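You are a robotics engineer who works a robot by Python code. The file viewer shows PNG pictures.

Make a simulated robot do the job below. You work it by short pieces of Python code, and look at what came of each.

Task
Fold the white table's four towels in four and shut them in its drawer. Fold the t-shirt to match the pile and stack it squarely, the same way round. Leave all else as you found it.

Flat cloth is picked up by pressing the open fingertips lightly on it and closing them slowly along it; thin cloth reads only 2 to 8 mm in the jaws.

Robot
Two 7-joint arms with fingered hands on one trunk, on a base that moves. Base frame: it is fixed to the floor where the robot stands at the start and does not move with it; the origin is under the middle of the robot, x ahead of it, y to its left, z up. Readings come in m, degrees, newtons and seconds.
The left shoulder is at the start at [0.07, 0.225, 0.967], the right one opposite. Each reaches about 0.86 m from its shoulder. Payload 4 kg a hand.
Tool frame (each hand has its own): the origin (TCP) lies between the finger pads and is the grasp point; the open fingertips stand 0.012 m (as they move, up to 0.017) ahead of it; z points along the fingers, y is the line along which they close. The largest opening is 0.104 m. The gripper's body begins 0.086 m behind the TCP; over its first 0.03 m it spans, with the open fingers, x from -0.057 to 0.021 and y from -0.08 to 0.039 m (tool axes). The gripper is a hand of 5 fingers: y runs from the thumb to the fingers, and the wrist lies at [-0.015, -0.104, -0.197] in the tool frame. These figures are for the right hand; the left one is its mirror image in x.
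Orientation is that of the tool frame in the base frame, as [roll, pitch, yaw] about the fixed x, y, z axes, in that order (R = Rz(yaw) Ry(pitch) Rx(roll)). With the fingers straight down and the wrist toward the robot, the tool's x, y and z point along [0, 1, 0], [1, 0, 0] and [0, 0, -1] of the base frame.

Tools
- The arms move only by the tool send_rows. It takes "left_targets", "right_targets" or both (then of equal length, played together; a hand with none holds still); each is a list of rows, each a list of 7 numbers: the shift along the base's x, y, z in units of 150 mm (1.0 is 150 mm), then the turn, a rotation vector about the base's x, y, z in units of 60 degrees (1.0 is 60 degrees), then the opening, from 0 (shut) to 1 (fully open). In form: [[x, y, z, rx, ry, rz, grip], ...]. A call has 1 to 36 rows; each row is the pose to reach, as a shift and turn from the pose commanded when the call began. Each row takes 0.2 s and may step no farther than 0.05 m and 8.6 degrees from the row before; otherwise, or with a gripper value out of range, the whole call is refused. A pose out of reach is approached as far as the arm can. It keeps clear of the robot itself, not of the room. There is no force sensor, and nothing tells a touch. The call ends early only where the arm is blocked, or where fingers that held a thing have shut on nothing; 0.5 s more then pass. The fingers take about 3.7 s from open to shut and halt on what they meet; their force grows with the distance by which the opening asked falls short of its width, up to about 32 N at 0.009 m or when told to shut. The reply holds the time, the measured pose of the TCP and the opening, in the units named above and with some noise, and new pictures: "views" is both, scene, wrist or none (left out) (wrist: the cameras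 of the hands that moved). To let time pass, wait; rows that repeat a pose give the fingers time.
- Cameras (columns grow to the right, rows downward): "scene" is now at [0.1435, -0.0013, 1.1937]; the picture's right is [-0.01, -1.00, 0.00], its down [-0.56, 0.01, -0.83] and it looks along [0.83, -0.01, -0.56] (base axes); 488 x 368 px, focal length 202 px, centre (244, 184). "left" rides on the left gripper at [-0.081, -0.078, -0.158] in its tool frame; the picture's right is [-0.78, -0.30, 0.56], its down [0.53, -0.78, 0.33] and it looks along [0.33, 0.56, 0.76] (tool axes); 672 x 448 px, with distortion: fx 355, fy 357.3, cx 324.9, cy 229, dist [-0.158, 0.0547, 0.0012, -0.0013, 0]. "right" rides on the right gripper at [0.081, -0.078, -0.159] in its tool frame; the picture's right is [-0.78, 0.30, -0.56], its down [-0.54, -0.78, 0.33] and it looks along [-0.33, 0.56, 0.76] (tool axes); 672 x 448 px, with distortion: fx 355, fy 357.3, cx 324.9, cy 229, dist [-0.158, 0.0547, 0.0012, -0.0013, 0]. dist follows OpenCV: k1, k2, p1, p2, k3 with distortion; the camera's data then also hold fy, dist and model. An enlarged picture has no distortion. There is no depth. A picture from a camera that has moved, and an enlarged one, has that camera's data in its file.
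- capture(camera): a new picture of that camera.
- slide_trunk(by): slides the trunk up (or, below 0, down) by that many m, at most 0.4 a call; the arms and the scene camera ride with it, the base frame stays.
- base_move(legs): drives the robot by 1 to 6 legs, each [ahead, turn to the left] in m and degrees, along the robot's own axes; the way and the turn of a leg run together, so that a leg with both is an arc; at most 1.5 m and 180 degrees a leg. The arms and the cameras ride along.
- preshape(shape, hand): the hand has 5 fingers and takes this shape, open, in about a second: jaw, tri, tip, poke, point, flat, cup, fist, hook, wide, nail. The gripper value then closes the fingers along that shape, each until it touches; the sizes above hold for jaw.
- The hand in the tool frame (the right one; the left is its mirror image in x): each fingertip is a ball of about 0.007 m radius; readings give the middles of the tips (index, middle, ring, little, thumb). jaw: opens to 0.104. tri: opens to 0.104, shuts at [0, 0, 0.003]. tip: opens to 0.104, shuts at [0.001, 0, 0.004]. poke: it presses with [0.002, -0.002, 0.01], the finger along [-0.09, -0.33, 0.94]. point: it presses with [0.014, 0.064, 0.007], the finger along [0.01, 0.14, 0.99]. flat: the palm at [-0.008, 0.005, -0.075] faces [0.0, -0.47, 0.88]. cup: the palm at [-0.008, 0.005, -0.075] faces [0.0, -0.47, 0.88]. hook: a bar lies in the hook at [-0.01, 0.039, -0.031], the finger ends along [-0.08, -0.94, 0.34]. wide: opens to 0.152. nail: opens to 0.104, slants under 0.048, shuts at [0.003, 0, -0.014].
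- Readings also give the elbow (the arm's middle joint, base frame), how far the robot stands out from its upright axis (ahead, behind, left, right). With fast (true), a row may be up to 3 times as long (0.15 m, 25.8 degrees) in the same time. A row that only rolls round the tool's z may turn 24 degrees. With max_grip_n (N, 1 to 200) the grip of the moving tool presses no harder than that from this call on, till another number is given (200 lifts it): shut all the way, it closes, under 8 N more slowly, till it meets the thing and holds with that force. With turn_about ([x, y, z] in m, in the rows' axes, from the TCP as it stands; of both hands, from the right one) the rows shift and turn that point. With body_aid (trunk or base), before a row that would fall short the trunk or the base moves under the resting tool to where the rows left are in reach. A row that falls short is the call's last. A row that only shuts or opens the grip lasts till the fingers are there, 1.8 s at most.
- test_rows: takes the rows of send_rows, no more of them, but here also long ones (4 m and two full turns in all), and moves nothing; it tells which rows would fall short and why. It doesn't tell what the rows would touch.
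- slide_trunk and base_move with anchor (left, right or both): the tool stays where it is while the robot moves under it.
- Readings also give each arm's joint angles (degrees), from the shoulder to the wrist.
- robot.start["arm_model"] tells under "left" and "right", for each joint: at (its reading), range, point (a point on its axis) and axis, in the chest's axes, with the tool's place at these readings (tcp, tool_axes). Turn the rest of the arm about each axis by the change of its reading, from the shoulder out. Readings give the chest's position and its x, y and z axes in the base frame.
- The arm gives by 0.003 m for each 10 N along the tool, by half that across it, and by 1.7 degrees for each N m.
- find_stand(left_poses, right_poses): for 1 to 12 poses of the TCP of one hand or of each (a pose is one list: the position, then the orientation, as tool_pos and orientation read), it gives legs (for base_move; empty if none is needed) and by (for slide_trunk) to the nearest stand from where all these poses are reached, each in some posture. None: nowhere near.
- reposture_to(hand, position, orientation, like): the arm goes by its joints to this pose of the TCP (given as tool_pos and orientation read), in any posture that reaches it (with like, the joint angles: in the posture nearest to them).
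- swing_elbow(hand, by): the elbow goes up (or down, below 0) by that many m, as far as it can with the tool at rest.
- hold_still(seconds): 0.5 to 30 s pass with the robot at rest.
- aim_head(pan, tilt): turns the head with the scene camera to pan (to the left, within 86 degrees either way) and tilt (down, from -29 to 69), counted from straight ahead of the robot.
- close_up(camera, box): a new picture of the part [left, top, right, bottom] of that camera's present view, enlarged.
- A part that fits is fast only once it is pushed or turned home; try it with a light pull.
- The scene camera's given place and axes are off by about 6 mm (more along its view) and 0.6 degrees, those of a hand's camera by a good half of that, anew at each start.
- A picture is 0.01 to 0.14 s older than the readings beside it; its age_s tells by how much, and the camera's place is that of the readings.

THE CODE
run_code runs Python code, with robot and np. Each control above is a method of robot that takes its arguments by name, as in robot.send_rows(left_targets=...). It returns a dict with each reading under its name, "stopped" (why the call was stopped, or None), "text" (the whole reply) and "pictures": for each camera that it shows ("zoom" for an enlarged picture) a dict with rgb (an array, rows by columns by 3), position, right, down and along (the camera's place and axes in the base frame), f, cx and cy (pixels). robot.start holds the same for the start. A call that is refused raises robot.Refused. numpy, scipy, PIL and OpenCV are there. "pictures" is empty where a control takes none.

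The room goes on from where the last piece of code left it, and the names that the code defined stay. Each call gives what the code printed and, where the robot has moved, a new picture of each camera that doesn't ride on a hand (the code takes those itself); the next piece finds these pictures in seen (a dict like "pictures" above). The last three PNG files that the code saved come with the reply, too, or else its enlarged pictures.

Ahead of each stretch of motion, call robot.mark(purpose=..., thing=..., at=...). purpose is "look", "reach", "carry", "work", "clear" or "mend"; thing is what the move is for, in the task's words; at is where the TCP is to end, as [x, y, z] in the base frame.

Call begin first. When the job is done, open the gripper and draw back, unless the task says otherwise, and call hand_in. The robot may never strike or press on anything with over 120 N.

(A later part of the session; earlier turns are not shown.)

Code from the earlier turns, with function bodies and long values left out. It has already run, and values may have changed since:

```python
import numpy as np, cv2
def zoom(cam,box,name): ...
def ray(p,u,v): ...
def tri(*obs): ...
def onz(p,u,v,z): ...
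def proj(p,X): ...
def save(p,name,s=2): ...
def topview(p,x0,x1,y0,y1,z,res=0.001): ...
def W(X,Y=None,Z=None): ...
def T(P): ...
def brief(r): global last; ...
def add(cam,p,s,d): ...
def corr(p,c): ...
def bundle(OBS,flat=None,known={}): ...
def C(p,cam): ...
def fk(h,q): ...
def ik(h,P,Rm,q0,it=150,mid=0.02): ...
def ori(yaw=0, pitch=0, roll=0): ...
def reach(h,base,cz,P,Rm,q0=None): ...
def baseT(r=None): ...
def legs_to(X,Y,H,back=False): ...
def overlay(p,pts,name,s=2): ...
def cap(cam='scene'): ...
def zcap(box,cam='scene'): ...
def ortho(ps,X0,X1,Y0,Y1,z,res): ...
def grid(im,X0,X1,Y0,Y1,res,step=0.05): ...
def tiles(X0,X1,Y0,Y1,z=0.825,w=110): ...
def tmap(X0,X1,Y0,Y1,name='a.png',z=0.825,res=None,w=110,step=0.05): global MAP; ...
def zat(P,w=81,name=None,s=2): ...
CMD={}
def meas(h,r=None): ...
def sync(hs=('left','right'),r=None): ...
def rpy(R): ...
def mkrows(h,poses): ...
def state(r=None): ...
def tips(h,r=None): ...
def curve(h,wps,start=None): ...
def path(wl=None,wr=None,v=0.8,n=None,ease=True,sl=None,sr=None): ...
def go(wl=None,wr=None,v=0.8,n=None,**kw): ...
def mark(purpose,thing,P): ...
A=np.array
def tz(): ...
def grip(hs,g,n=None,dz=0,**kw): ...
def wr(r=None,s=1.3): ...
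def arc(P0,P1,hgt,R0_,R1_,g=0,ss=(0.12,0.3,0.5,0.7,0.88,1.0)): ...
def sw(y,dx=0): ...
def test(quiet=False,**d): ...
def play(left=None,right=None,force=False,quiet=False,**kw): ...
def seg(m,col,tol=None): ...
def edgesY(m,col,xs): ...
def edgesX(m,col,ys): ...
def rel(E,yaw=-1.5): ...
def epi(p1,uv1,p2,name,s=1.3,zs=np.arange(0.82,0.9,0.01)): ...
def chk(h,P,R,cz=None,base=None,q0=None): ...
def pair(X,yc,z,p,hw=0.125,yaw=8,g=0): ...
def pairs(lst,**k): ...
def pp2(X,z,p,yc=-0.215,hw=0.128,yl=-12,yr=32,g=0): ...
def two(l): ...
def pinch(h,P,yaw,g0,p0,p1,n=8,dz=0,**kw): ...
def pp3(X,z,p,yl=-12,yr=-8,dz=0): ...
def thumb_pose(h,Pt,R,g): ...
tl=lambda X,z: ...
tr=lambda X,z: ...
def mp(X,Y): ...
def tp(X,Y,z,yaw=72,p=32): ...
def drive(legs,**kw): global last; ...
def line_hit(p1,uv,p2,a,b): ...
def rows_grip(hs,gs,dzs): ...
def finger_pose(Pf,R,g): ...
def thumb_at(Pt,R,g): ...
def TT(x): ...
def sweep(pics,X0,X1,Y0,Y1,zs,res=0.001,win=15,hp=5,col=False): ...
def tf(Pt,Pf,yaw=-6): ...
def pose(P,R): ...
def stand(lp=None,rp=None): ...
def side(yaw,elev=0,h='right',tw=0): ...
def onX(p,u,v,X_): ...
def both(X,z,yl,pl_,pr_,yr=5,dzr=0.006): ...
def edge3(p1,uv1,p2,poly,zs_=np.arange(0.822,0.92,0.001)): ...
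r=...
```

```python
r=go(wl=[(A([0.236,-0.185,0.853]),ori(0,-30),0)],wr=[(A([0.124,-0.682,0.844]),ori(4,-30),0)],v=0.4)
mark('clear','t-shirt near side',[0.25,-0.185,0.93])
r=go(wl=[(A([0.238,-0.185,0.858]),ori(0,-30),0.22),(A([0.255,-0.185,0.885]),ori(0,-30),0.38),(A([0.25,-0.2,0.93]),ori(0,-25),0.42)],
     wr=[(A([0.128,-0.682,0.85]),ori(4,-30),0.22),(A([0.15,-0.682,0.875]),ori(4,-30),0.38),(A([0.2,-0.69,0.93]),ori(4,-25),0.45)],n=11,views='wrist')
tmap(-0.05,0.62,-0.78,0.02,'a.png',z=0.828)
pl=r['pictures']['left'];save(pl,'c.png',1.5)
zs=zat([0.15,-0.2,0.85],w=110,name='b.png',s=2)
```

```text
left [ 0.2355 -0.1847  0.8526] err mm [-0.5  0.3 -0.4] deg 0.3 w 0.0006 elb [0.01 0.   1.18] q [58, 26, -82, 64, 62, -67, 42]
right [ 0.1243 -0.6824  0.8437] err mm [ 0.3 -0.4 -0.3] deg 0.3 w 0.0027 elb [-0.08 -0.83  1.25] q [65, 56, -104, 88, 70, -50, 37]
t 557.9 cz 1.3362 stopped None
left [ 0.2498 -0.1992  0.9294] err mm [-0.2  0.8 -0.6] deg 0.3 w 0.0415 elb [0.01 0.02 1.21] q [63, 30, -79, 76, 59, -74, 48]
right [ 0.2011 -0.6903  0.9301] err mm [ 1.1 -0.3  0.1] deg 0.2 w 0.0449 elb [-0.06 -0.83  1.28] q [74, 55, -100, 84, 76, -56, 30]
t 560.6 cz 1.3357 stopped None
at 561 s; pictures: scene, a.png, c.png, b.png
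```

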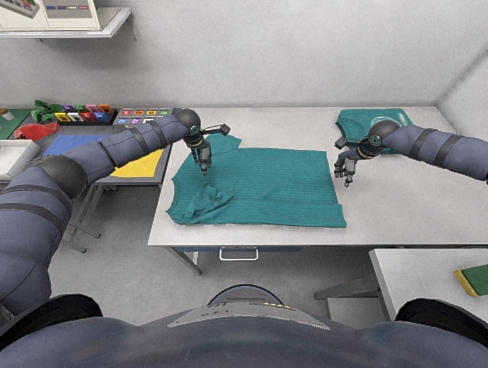

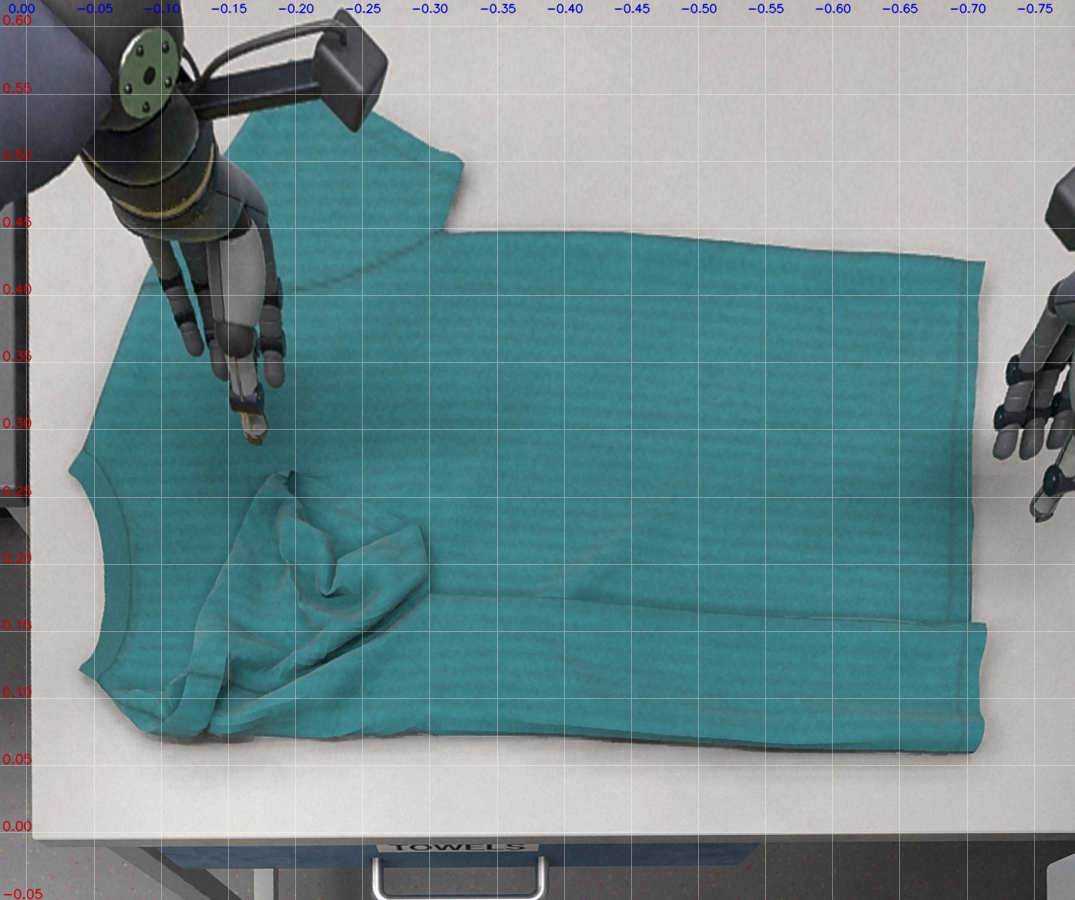

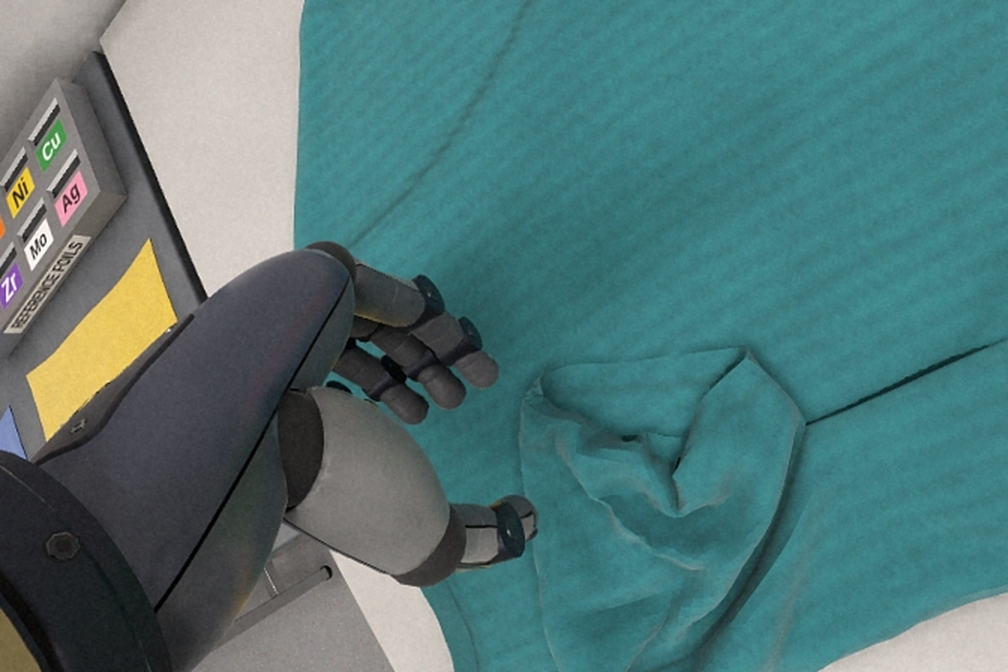

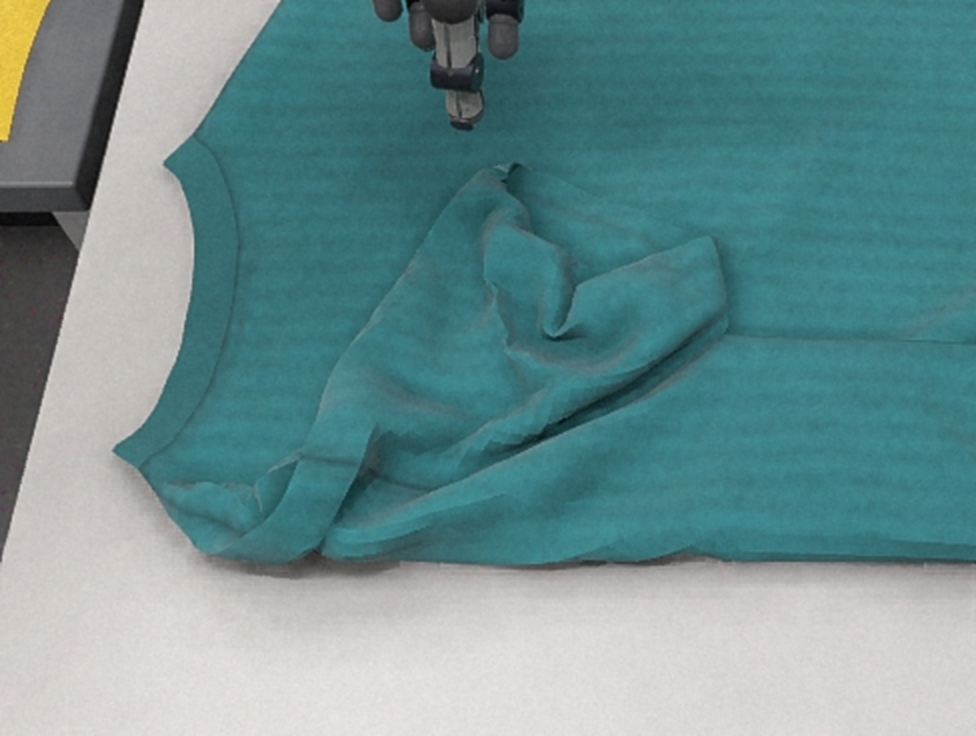

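```python
u,v=proj(pl,W([0.17,-0.2,0.84]))[0];print(u,v)
zl=zcap([u-165,v-120,u+165,min(448,v+100)],'left');save(zl,'c.png',1.5)
for a,b in [((557,337),(680,516)),((713,237),(747,347)),((725,333),(806,424)),((520,166),(540,377))]:
    print(TT(tri((zs,a[0]/2,a[1]/2),(pl,b[0]/1.5,b[1]/1.5))))
```

```text
427.2647643532379 359.7109298316606
(array([ 0.1714, -0.2248,  0.8386]), [0.0016, 0.0016])
(array([ 0.2254, -0.2927,  0.8341]), [0.0003, 0.0003])
(array([ 0.1792, -0.2981,  0.8275]), [0.0009, 0.0009])
(array([ 0.2672, -0.198 ,  0.8306]), [0.0022, 0.0022])
at 561 s; pictures: c.png
```

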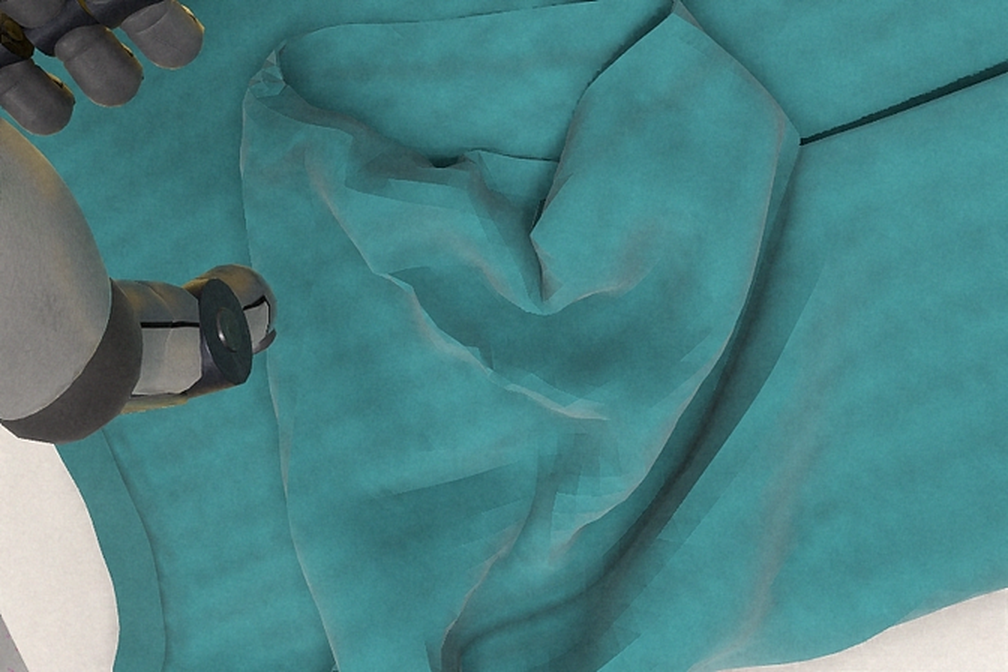

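```python
b=[-0.115,-0.344,0]
q=None
for P,y,pt in [((0.54,-0.205,0.833),25,0),((0.34,-0.21,1.01),25,10),((0.17,-0.21,0.86),25,25),((0.08,-0.21,0.90),25,25)]:
    q=chk('left',A(P),ori(y,pt),base=b,q0=q)
q=None
for P,y,pt in [((0.40,-0.69,0.833),0,0),((0.33,-0.69,0.88),0,10),((0.29,-0.69,0.85),0,28),((0.2,-0.69,0.88),0,28)]:
    q=chk('right',A(P),ori(y,pt),base=b,q0=q)
mark('reach','t-shirt far side',[0.54,-0.205,0.86])
r=drive([[0.208,0]])
state()
tmap(0.0,0.66,-0.78,0.02,'a.png',z=0.826)
```

```text
left [ 0.54  -0.205  0.833] e 0.0 [ 55.  15. -84.  56.  23. -60.  87.] [ 0.22 -0.05  1.15]
left [ 0.34 -0.21  1.01] e 0.0 [  56.   35.  -86.  126.   13. -110.  105.] [0.19 0.06 1.18]
left [ 0.17 -0.21  0.86] e 0.0 [  15.   31.  -98.  115.  -45. -113.  112.] [0.03 0.03 1.05]
left [ 0.08 -0.21  0.9 ] e 0.0 [  -7.   32.  -91.  123.  -68. -113.  101.] [-0.08  0.04  1.05]
right [ 0.4   -0.69   0.833] e 0.0 [ 52.  60. -95.  91.  20. -32.  75.] [ 0.1  -0.85  1.22]
right [ 0.33 -0.69  0.88] e 0.0 [ 38.  74. -87. 112. -10. -38.  97.] [ 0.02 -0.88  1.25]
right [ 0.29 -0.69  0.85] e 0.0 [ 18.  70. -85. 107. -57. -52. 131.] [-0.   -0.87  1.21]
right [ 0.2  -0.69  0.88] e 0.0 [ 10.  78. -89. 118. -66. -64. 134.] [-0.03 -0.89  1.25]
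base [-0.1189 -0.3497 -0.7   ] stopped None
left [ 0.455  -0.2045  0.9298] err mm [0. 0. 0.] deg 0.0 w 0.0416 elb [0.22 0.02 1.21] q [63, 30, -79, 76, 59, -74, 48]
right [ 0.4033 -0.6953  0.9303] err mm [0. 0. 0.] deg 0.0 w 0.0449 elb [ 0.14 -0.84  1.28] q [74, 55, -100, 84, 76, -56, 30]
t 562.9 cz 1.3357 stopped None
at 563 s; pictures: scene, a.png
```

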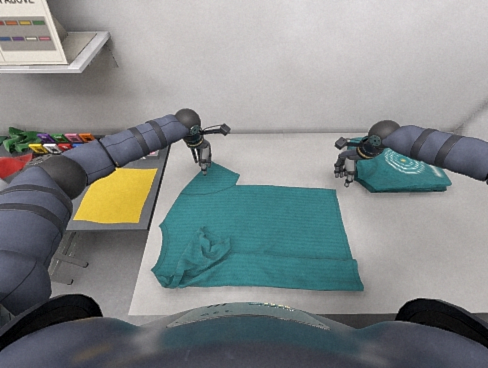

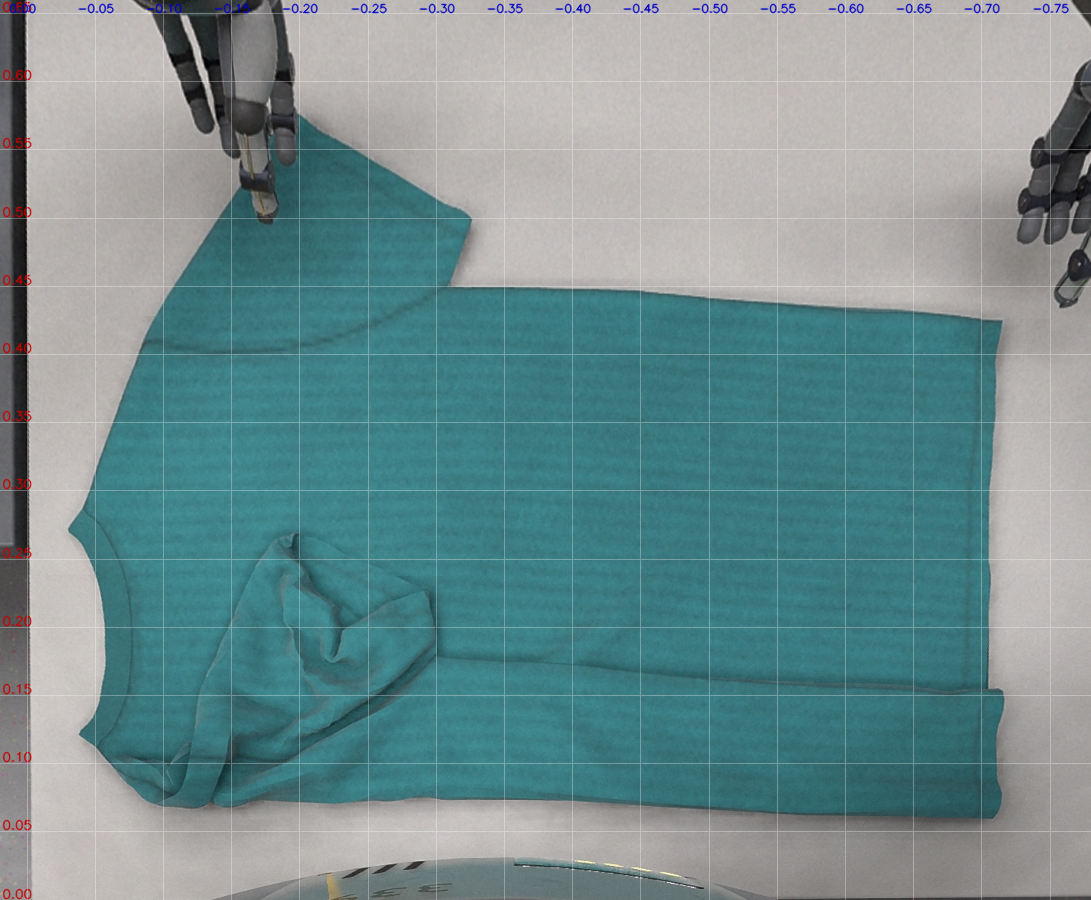

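```python
print([j['range'] for j in robot.start['arm_model']['left']['joints']] if 'joints' in robot.start['arm_model']['left'] else robot.start['arm_model']['left'].keys())
yl=18; nl=A([np.cos(np.radians(yl)),np.sin(np.radians(yl)),0])
FL=A([0.561,-0.196,0.8295]); TL=FL-nl*0.049
FR=A([0.418,-0.689,0.8295]); TR=FR-A([0.046,0,0])
up=A([0,0,0.016])
wl=tf(TL+up,FL+up,yaw=yl); wr_=tf(TR+up,FR+up,yaw=0)
r=go(wl=[(wl[0]+[-0.01,0,0.03],wl[1],wl[2]),wl],wr=[(wr_[0]+[0,0,0.03],wr_[1],wr_[2]),wr_],v=0.7,views='wrist')
print(tips('left'),tips('right'))
save(r['pictures']['left'],'a.png',1.5);save(r['pictures']['right'],'b.png',1.5)
```

```text
dict_keys(['at', 'range', 'point', 'axis', 'slides', 'tcp', 'tool_axes'])
left [ 0.5396 -0.2034  0.8487] err mm [ 1.4 -0.   0.2] deg 0.3 w 0.0354 elb [ 0.22 -0.03  1.16] q [56, 20, -83, 61, 25, -58, 80]
right [ 0.3956 -0.6884  0.8483] err mm [ 0.1  0.6 -0.2] deg 0.4 w 0.0302 elb [ 0.09 -0.85  1.23] q [54, 60, -95, 93, 23, -34, 73]
t 565.4 cz 1.3357 stopped None
[[ 0.5654 -0.2013  0.8446]
 [ 0.559  -0.1859  0.8447]
 [ 0.5532 -0.1694  0.8489]
 [ 0.5517 -0.1544  0.8609]
 [ 0.5152 -0.2112  0.8457]] [[ 0.4191 -0.6825  0.8445]
 [ 0.4182 -0.6992  0.8434]
 [ 0.4188 -0.7152  0.8485]
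 [ 0.4204 -0.7315  0.8603]
 [ 0.3722 -0.6887  0.8455]]
at 565 s; pictures: scene, a.png, b.png
```

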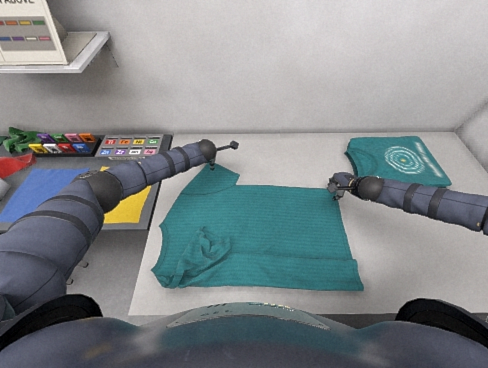

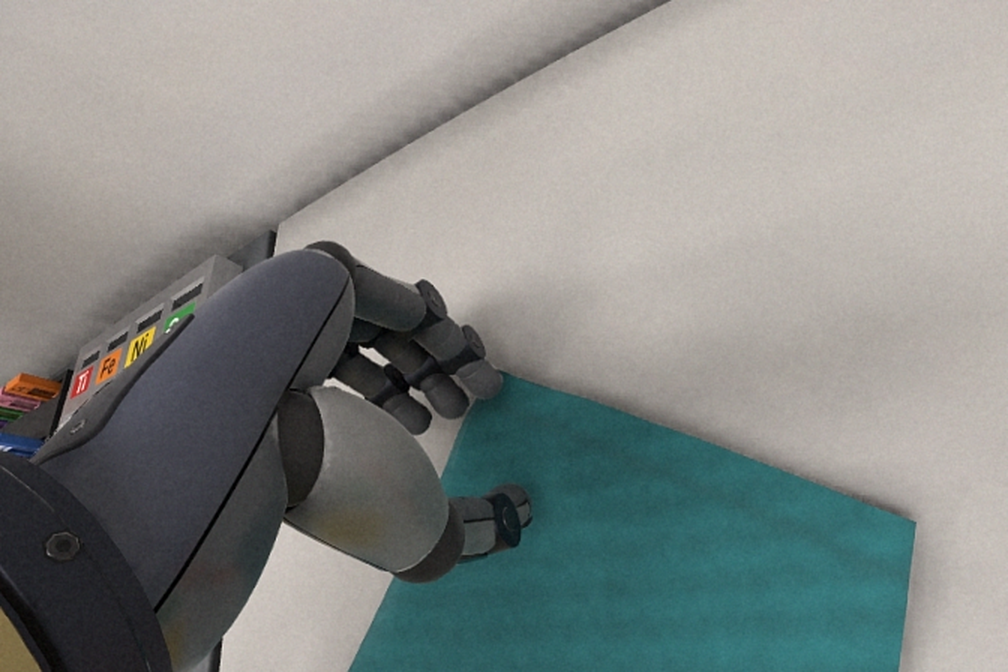

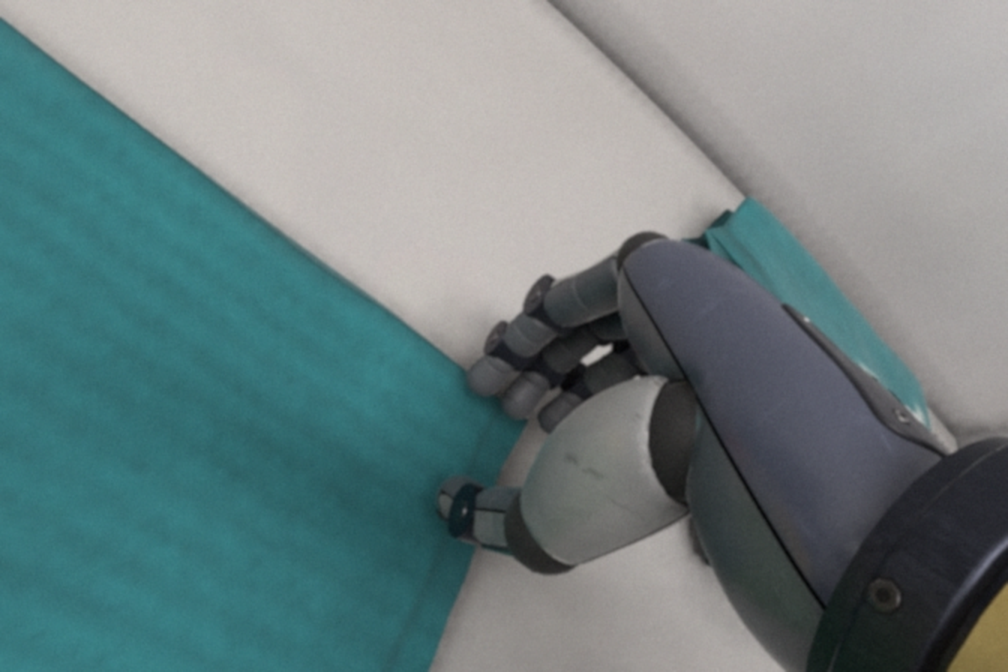

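```python
pl=r['pictures']['left'];pr=r['pictures']['right']
print(robot.start['arm_model']['left']['range'])
for uv in [(503,371),(600,402),(915,522),(465,420),(445,470),(390,585)]: print('L',T(onz(pl,uv[0]/1.5,uv[1]/1.5,0.825)))
for uv in [(300,245),(400,318),(465,372),(527,422),(500,482),(470,555)]: print('R',T(onz(pr,uv[0]/1.5,uv[1]/1.5,0.825)))
```

```text
[[-66.0, 170.0], [-23.0, 147.0], [-147.0, 147.0], [2.0, 144.0], [-164.0, 164.0], [-115.0, 115.0], [-172.0, 172.0]]
L [ 0.5765 -0.1937  0.825 ]
L [ 0.5529 -0.2358  0.825 ]
L [ 0.4972 -0.3244  0.825 ]
L [ 0.5589 -0.1728  0.825 ]
L [ 0.5386 -0.1614  0.825 ]
L [ 0.492  -0.1297  0.825 ]
R [ 0.4365 -0.5983  0.825 ]
R [ 0.4342 -0.6466  0.825 ]
R [ 0.4297 -0.6818  0.825 ]
R [ 0.4256 -0.718   0.825 ]
R [ 0.3948 -0.714   0.825 ]
R [ 0.3628 -0.7112  0.825 ]
at 565 s; pictures: none, as the robot has not moved
```

```python
state()
FL=A([0.563,-0.195,0.8292]); TL=FL-nl*0.049
FR=A([0.422,-0.691,0.8295]); TR=FR-A([0.046,0,0])
TL[2]=TR[2]=0.8290
mark('reach','t-shirt far sleeve and hem corner',TL+nl*0.01)
r=go(wl=[tf(TL,FL,yaw=yl)],wr=[tf(TR,FR,yaw=0)],v=0.4)
r=go(wl=[thumb_at(TL+nl*0.004,ori(yl,2),0)],wr=[thumb_at(TR+[0.003,0,0],ori(0,2),0)],n=9)
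r=grip(['left','right'],0,n=2,views='wrist')
print(tips('left'),tips('right'))
save(r['pictures']['left'],'a.png',1.5);save(r['pictures']['right'],'b.png',1.5)
```

```text
left [ 0.5396 -0.2034  0.8487] err mm [ 1.4 -0.   0.2] deg 0.3 w 0.0354 elb [ 0.22 -0.03  1.16] q [56, 20, -83, 61, 25, -58, 80]
right [ 0.3956 -0.6884  0.8483] err mm [ 0.1  0.6 -0.2] deg 0.4 w 0.0302 elb [ 0.09 -0.85  1.23] q [54, 60, -95, 93, 23, -34, 73]
t 565.4 cz 1.3357 stopped None
left [ 0.5416 -0.2033  0.8332] err mm [ 1.4 -0.9  1.1] deg 0.1 w 0.0356 elb [ 0.22 -0.04  1.15] q [55, 18, -83, 57, 23, -55, 80]
right [ 0.3995 -0.6905  0.8338] err mm [0.  0.5 1.5] deg 0.2 w 0.03 elb [ 0.09 -0.85  1.22] q [53, 58, -96, 90, 20, -32, 76]
t 566.1 cz 1.3367 stopped None
left [ 0.5292 -0.2065  0.8337] err mm [ 1.5 -0.   1.4] deg 0.1 w 0.0 elb [ 0.21 -0.03  1.15] q [53, 20, -84, 62, 19, -58, 84]
right [ 0.3868 -0.6903  0.8337] err mm [-0.1  0.7  1.4] deg 0.4 w 0.0042 elb [ 0.08 -0.85  1.22] q [50, 60, -94, 93, 14, -32, 80]
t 568.6 cz 1.3366 stopped None
STOPPED stopped in row 2 (left hand): the held thing left the tool; the commanded pose is now the measured one
time: 569.6
left_tool_pos: [1.1705, 0.2266, 0.8334]
left_orientation: [178.0, 0.0, 124.7]
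left_gripper_width: 0.0
left_shape: jaw
left_fingertips: [[-0.0064, 0.0036, 0.0052], [0.0112, 0.0001, 0.0044], [0.0286, -0.0005, 0.0004], [0.0431, 0.0015, -0.0126], [0.001, 0.0053, 0.0017]]
left_joint angles: [53.2, 20.0, -83.6, 62.1, 19.4, -57.6, 84.3]
left_elbow: [0.814, 0.302, 1.149]
right_tool_pos: [1.1728, -0.2782, 0.8338]
right_orientation: [178.1, -0.2, 106.5]
right_gripper_width: 0.0032
right_shape: jaw
right_fingertips: [[0.0067, 0.0124, 0.0049], [-0.0118, 0.0073, 0.0033], [-0.0272, 0.0042, 0.001
left [ 0.5287 -0.2066  0.8334] err mm [0. 0. 0.] deg 0.0 w 0.0 elb [ 0.21 -0.03  1.15] q [53, 20, -84, 62, 19, -58, 84]
right [ 0.3867 -0.691   0.8338] err mm [0. 0. 0.] deg 0.0 w 0.0032 elb [ 0.08 -0.85  1.22] q [50, 60, -94, 93, 14, -32, 80]
t 569.6 cz 1.3366 stopped stopped in row 2 (left hand): the held thing left the tool; the commanded pose is now the measured one
OFF [] time: 569.6
left_tool_pos: [1.1705, 0.2266, 0.8334]
left_orientation: [178.0, 0.0, 124.7]
left_gripper_width: 0.0
left_shape: jaw
left_fingertips: [[-0.0064, 0.0036, 0.0052], [0.0112, 0.0001, 0.0044], [0.0286, -0.0005, 0.0004], [0.0431, 0.0015, -0.0126], [0.001, 0.0053, 0.0017]]
left_joint angles: [
left [ 0.5287 -0.2066  0.8334] err mm [0. 0. 0.] deg 0.0 w 0.0 elb [ 0.21 -0.03  1.15] q [53, 20, -84, 62, 19, -58, 84]
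right [ 0.3867 -0.691   0.8338] err mm [0. 0. 0.] deg 0.0 w 0.0032 elb [ 0.08 -0.85  1.22] q [50, 60, -94, 93, 14, -32, 80]
t 569.6 cz 1.3366 stopped stopped in row 2 (left hand): the held thing left the tool; the commanded pose is now the measured one
Traceback (most recent call last):
  File "code224", line 8, in <module>
    r=grip(['left','right'],0,n=2,views='wrist')
  File "code16", line 7, in grip
    return play(**d,**kw)
  File "code25", line 17, in play
    print('OFF',bad,r['text'][:300]);state();sync(bad);raise RuntimeError('fell short')
                                                       ^^^^^^^^^^^^^^^^^^^^^^^^^^^^^^^^
RuntimeError: fell short
at 570 s; pictures: scene
```

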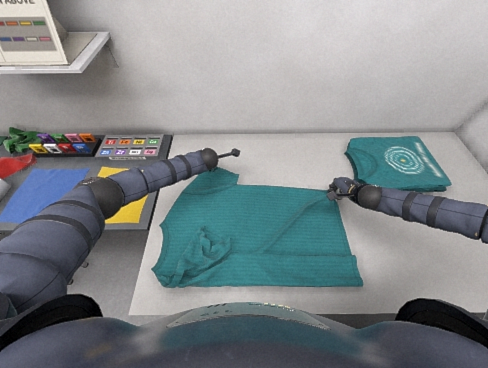

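```python
print(CMD['left'][2],CMD['right'][2],tips('left'),tips('right'))
pl=cap('left');pr=cap('right')
zl=zcap([220,170,460,330+0],'left');save(zl,'a.png',1.5)
zr=zcap([200,180,440,340],'right');save(zr,'b.png',1.5)
tmap(0.0,0.66,-0.78,0.02,'c.png',z=0.826)
```

```text
0.0 0.0 [[ 0.5343 -0.2115  0.8283]
 [ 0.5255 -0.1958  0.829 ]
 [ 0.5194 -0.1795  0.833 ]
 [ 0.5163 -0.1653  0.846 ]
 [ 0.5335 -0.2039  0.8319]] [[ 0.3993 -0.6843  0.8293]
 [ 0.3941 -0.7028  0.8307]
 [ 0.3909 -0.7182  0.8326]
 [ 0.3923 -0.7351  0.8459]
 [ 0.3923 -0.6897  0.839 ]]
at 577 s; pictures: a.png, b.png, c.png
```

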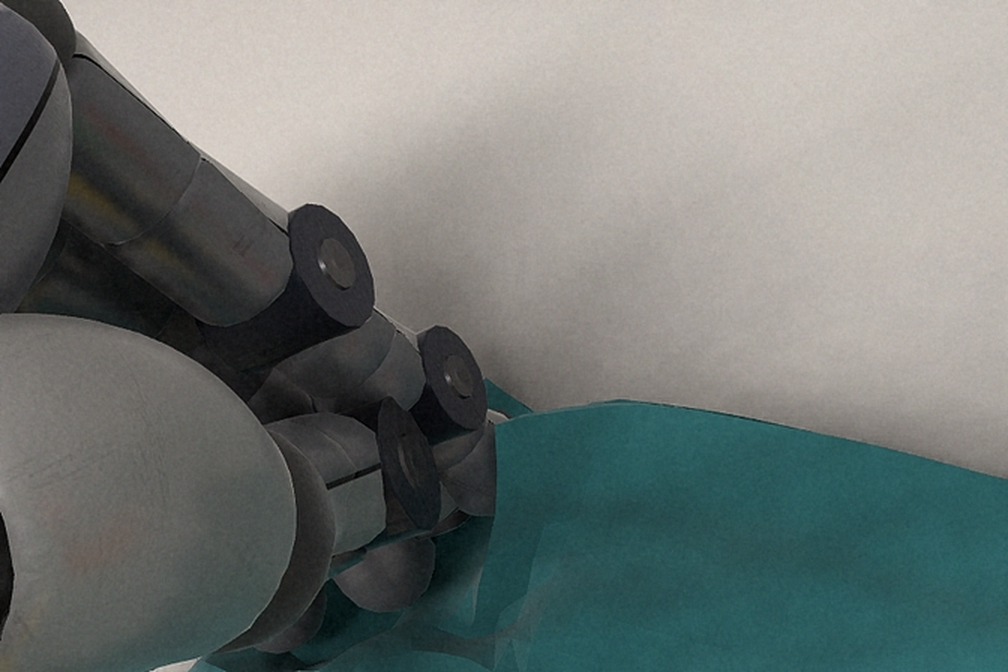

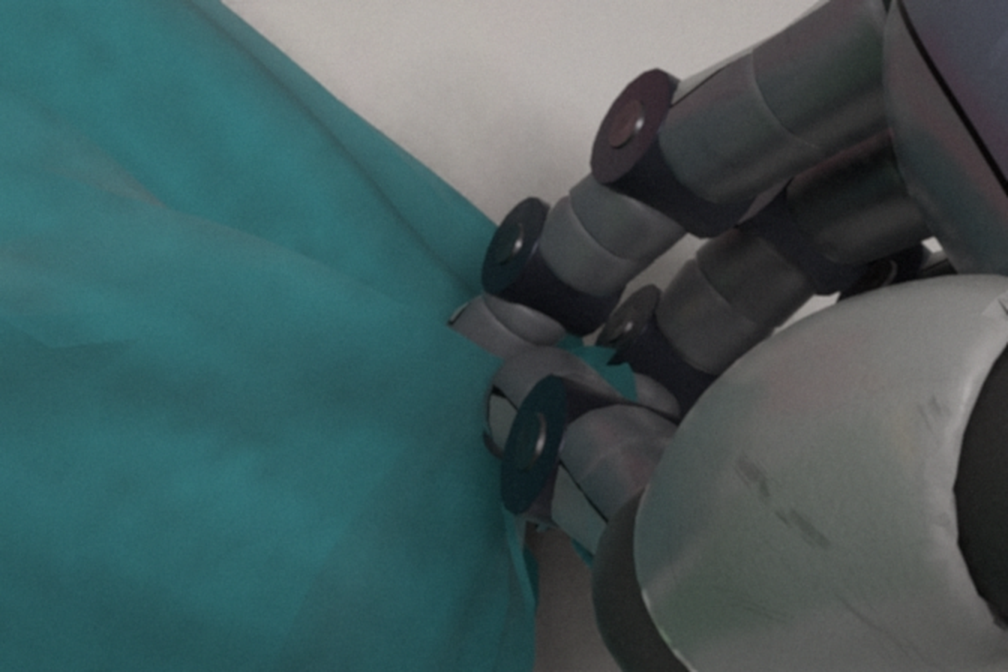

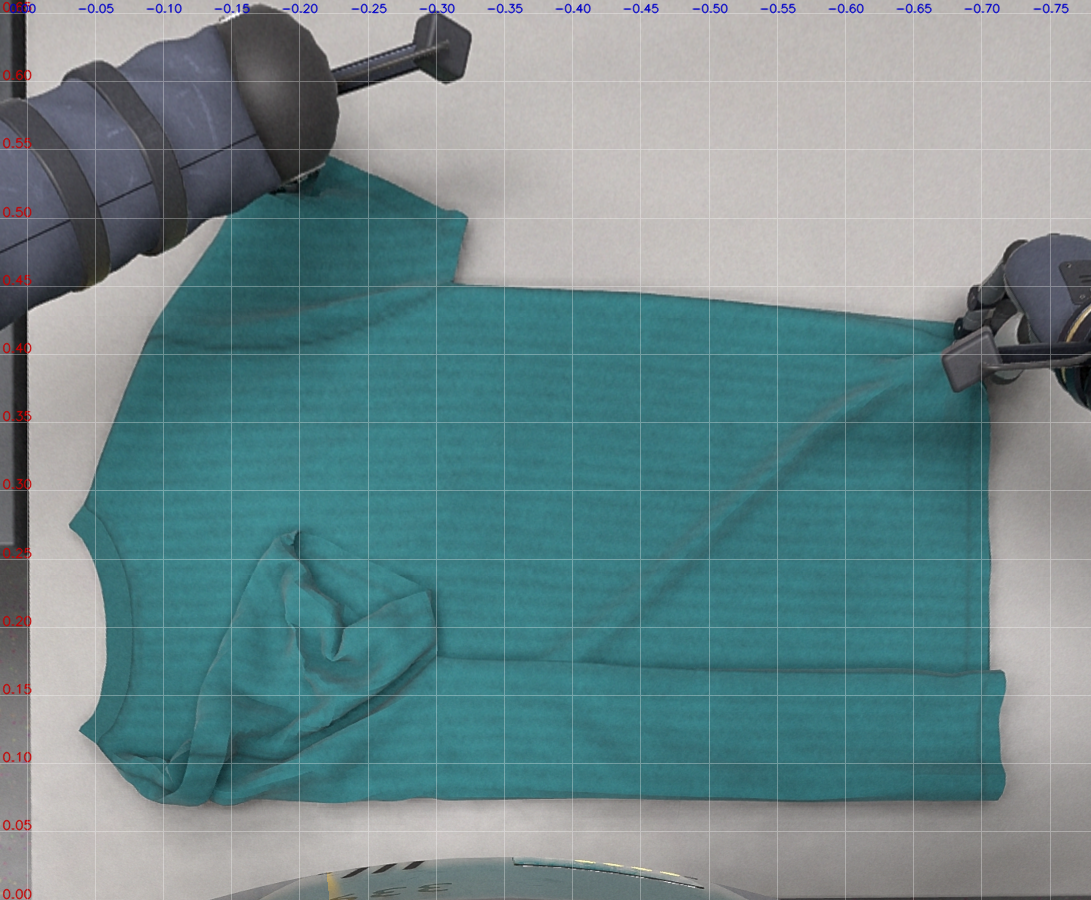

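```python
mark('work','t-shirt far side fold',[0.18,-0.205,0.86])
r=go(wl=[(A([0.515,-0.206,0.86]),ori(16,3),0),(A([0.485,-0.205,0.90]),ori(14,5),0)],wr=[(A([0.384,-0.691,0.843]),ori(0,3),0),(A([0.378,-0.691,0.855]),ori(0,5),0)],v=0.4,views='wrist')
save(r['pictures']['left'],'a.png',1.5);save(r['pictures']['right'],'b.png',1.5)
```

```text
left [ 0.4854 -0.205   0.9005] err mm [ 0.4 -0.   0.5] deg 0.2 w 0.0 elb [0.19 0.03 1.17] q [55, 31, -84, 88, 16, -69, 87]
right [ 0.3787 -0.6914  0.8547] err mm [ 0.7 -0.4 -0.3] deg 0.2 w 0.0032 elb [ 0.06 -0.86  1.23] q [48, 64, -91, 99, 8, -34, 83]
t 578.7 cz 1.3361 stopped None
at 579 s; pictures: scene, a.png, b.png
```

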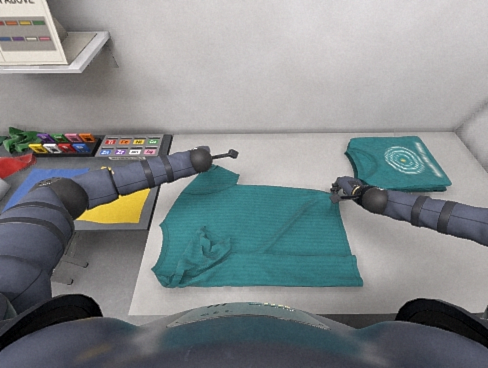

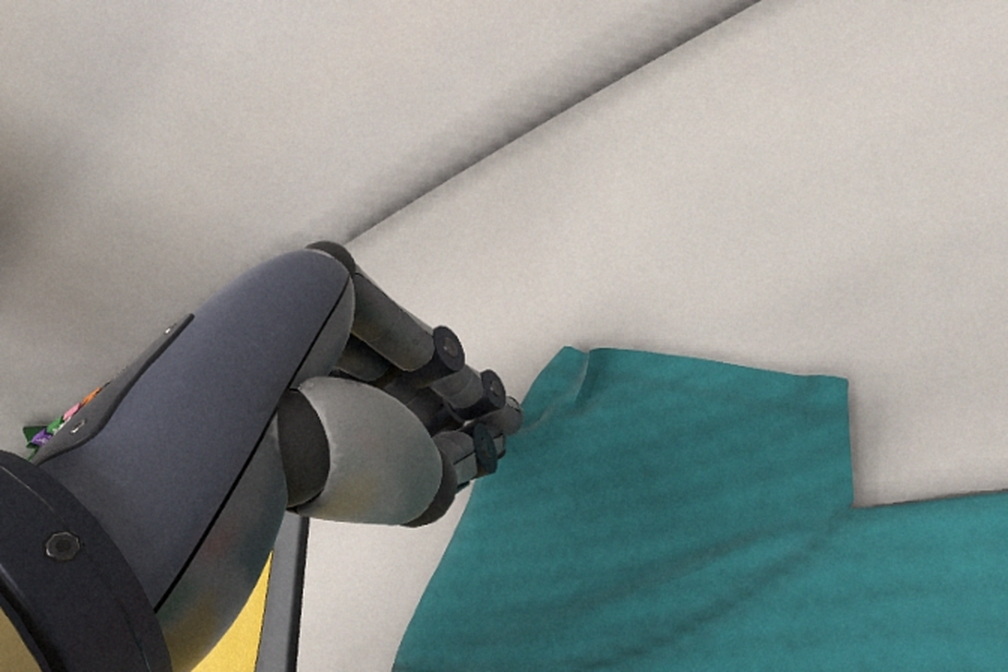

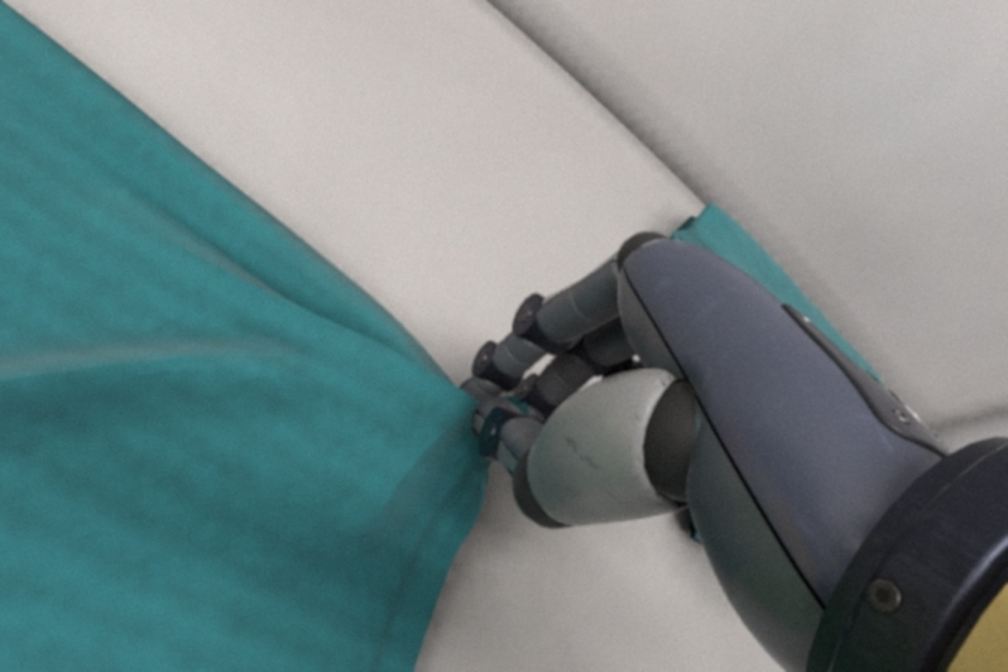

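```python
pl=r['pictures']['left']
for uv in [(567,346),(592,350),(640,350),(848,380),(530,390),(470,495),(430,580),(583,385),(560,410),(525,432)]: print('L',uv,T(onz(pl,uv[0]/1.5,uv[1]/1.5,0.825)))
zl=zcap([290,190,500,330],'left');save(zl,'a.png',1.5)
```

```text
L (567, 346) [ 0.5603 -0.2042  0.825 ]
L (592, 350) [ 0.5525 -0.2179  0.825 ]
L (640, 350) [ 0.5429 -0.2426  0.825 ]
L (848, 380) [ 0.498  -0.3233  0.825 ]
L (530, 390) [ 0.5425 -0.1789  0.825 ]
L (470, 495) [ 0.494  -0.1362  0.825 ]
L (430, 580) [ 0.4534 -0.1076  0.825 ]
L (583, 385) [ 0.535  -0.2099  0.825 ]
L (560, 410) [ 0.5257 -0.1953  0.825 ]
L (525, 432) [ 0.5199 -0.1735  0.825 ]
at 579 s; pictures: a.png
```

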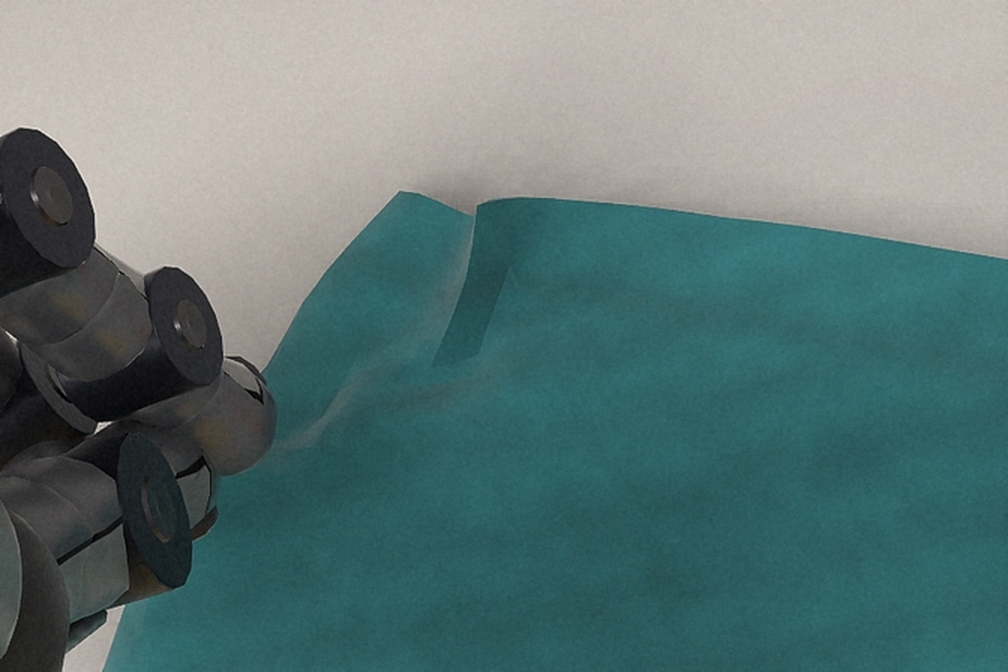

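```python
yl=38; nl=A([np.cos(np.radians(yl)),np.sin(np.radians(yl)),0])
FL=A([0.541,-0.188,0.8288]); TL=FL-nl*0.064
w=tf(TL,FL,yaw=yl); print(w[0],w[2]); chk('left',w[0],w[1])
mark('mend','t-shirt far sleeve',w[0])
r=go(wl=[(w[0]+[-0.005,0,0.035],ori(32,0),w[2]),(w[0]+[0,0,0.012],w[1],w[2])],n=10,views='wrist')
save(r['pictures']['left'],'a.png',1.5)
r=go(wl=[w],n=2)
print(tips('left'))
r=go(wl=[(w[0]-nl*0.012,ori(yl,0),0)],n=11)
r=grip(['left'],0,n=2,views='wrist')
print(tips('left'))
zl=zcap([220,170,460,330+0],'left');save(zl,'b.png',1.5)
```

```text
[ 0.5162 -0.2074  0.8318] 0.47115384615384603
left [ 0.516 -0.207  0.832] e 0.0 [ 52.  15. -79.  59.  19. -72.  97.] [ 0.21 -0.06  1.14]
left [ 0.5167 -0.2081  0.8439] err mm [ 0.5 -0.7  0.1] deg 0.3 w 0.0461 elb [ 0.21 -0.06  1.14] q [52, 16, -78, 60, 19, -73, 96]
right [ 0.3787 -0.6913  0.8547] err mm [ 0.7 -0.3 -0.3] deg 0.2 w 0.0032 elb [ 0.06 -0.86  1.23] q [48, 64, -91, 99, 8, -34, 83]
t 581.4 cz 1.3361 stopped None
left [ 0.517  -0.2073  0.8333] err mm [0.8 0.  1.5] deg 0.2 w 0.0465 elb [ 0.21 -0.06  1.14] q [52, 14, -80, 58, 19, -72, 97]
right [ 0.3785 -0.6912  0.8549] err mm [ 0.5 -0.2 -0.1] deg 0.2 w 0.0032 elb [ 0.06 -0.86  1.23] q [48, 64, -91, 99, 8, -34, 83]
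t 582.1 cz 1.3365 stopped None
[[ 0.5453 -0.192   0.8296]
 [ 0.5347 -0.18    0.8292]
 [ 0.5246 -0.1654  0.8336]
 [ 0.5182 -0.1532  0.8445]
 [ 0.4917 -0.2273  0.8303]]
left [ 0.5075 -0.2146  0.8319] err mm [0.8 0.1 0.1] deg 0.2 w 0.0042 elb [ 0.21 -0.06  1.14] q [52, 15, -80, 60, 19, -73, 98]
right [ 0.3786 -0.6913  0.8547] err mm [ 0.6 -0.3 -0.3] deg 0.2 w 0.0032 elb [ 0.06 -0.86  1.23] q [48, 64, -91, 99, 8, -34, 83]
t 584.8 cz 1.3364 stopped None
left [ 0.5078 -0.2156  0.8332] err mm [ 1.  -0.9  1.4] deg 0.2 w 0.0025 elb [ 0.21 -0.06  1.14] q [52, 15, -80, 60, 19, -73, 99]
right [ 0.3783 -0.6914  0.8547] err mm [ 0.3 -0.4 -0.3] deg 0.2 w 0.0032 elb [ 0.06 -0.86  1.23] q [48, 64, -91, 99, 8, -34, 83]
t 585.8 cz 1.3364 stopped None
[[ 0.5221 -0.2143  0.8285]
 [ 0.5076 -0.2007  0.8291]
 [ 0.4937 -0.1908  0.8321]
 [ 0.4872 -0.1789  0.8457]
 [ 0.5135 -0.2094  0.837 ]]
at 586 s; pictures: scene, a.png, b.png
```

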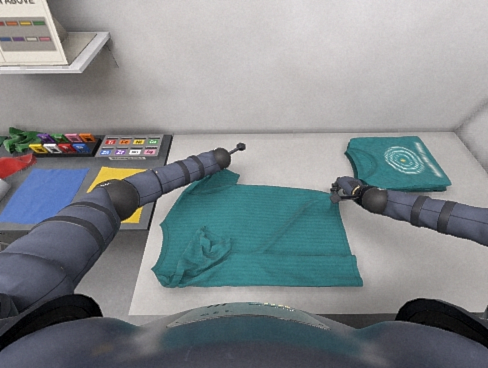

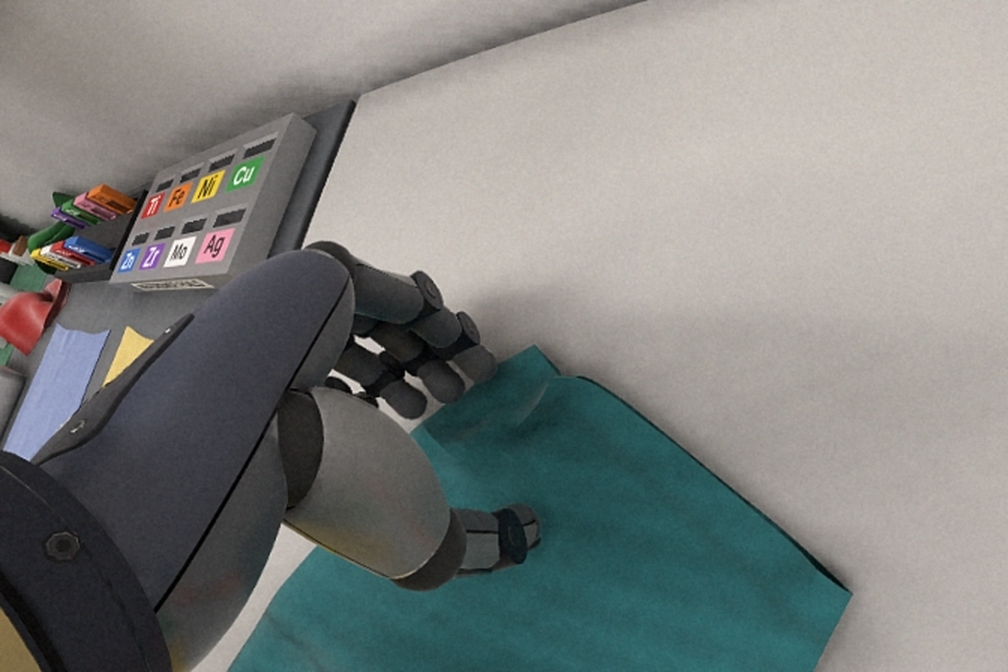

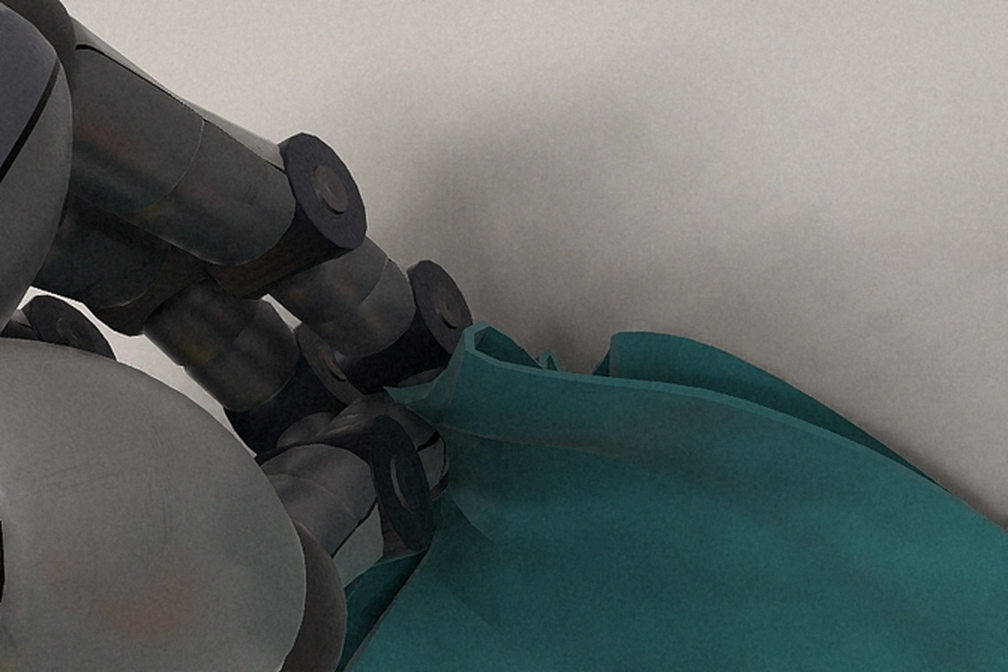

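```python
mark('work','t-shirt far side fold',[0.18,-0.205,0.86])
r=go(wl=[(A([0.475,-0.21,0.895]),ori(28,2),0),(A([0.39,-0.2,0.98]),ori(12,5),0)],wr=[(A([0.374,-0.692,0.868]),ori(0,6),0),(A([0.366,-0.694,0.885]),ori(0,8),0)],v=0.4,views='wrist')
save(r['pictures']['left'],'a.png',1.5);save(r['pictures']['right'],'b.png',1.5)
tmap(0.0,0.66,-0.78,0.02,'c.png',z=0.826)
```

```text
left [ 0.3898 -0.2006  0.9796] err mm [-0.2 -0.6 -0.4] deg 0.2 w 0.0023 elb [0.17 0.08 1.19] q [56, 43, -83, 117, 18, -85, 89]
right [ 0.3668 -0.6941  0.8843] err mm [ 0.8 -0.1 -0.7] deg 0.1 w 0.0031 elb [ 0.04 -0.88  1.24] q [46, 69, -89, 106, 4, -36, 86]
t 589.3 cz 1.3368 stopped None
at 590 s; pictures: scene, a.png, b.png, c.png
```

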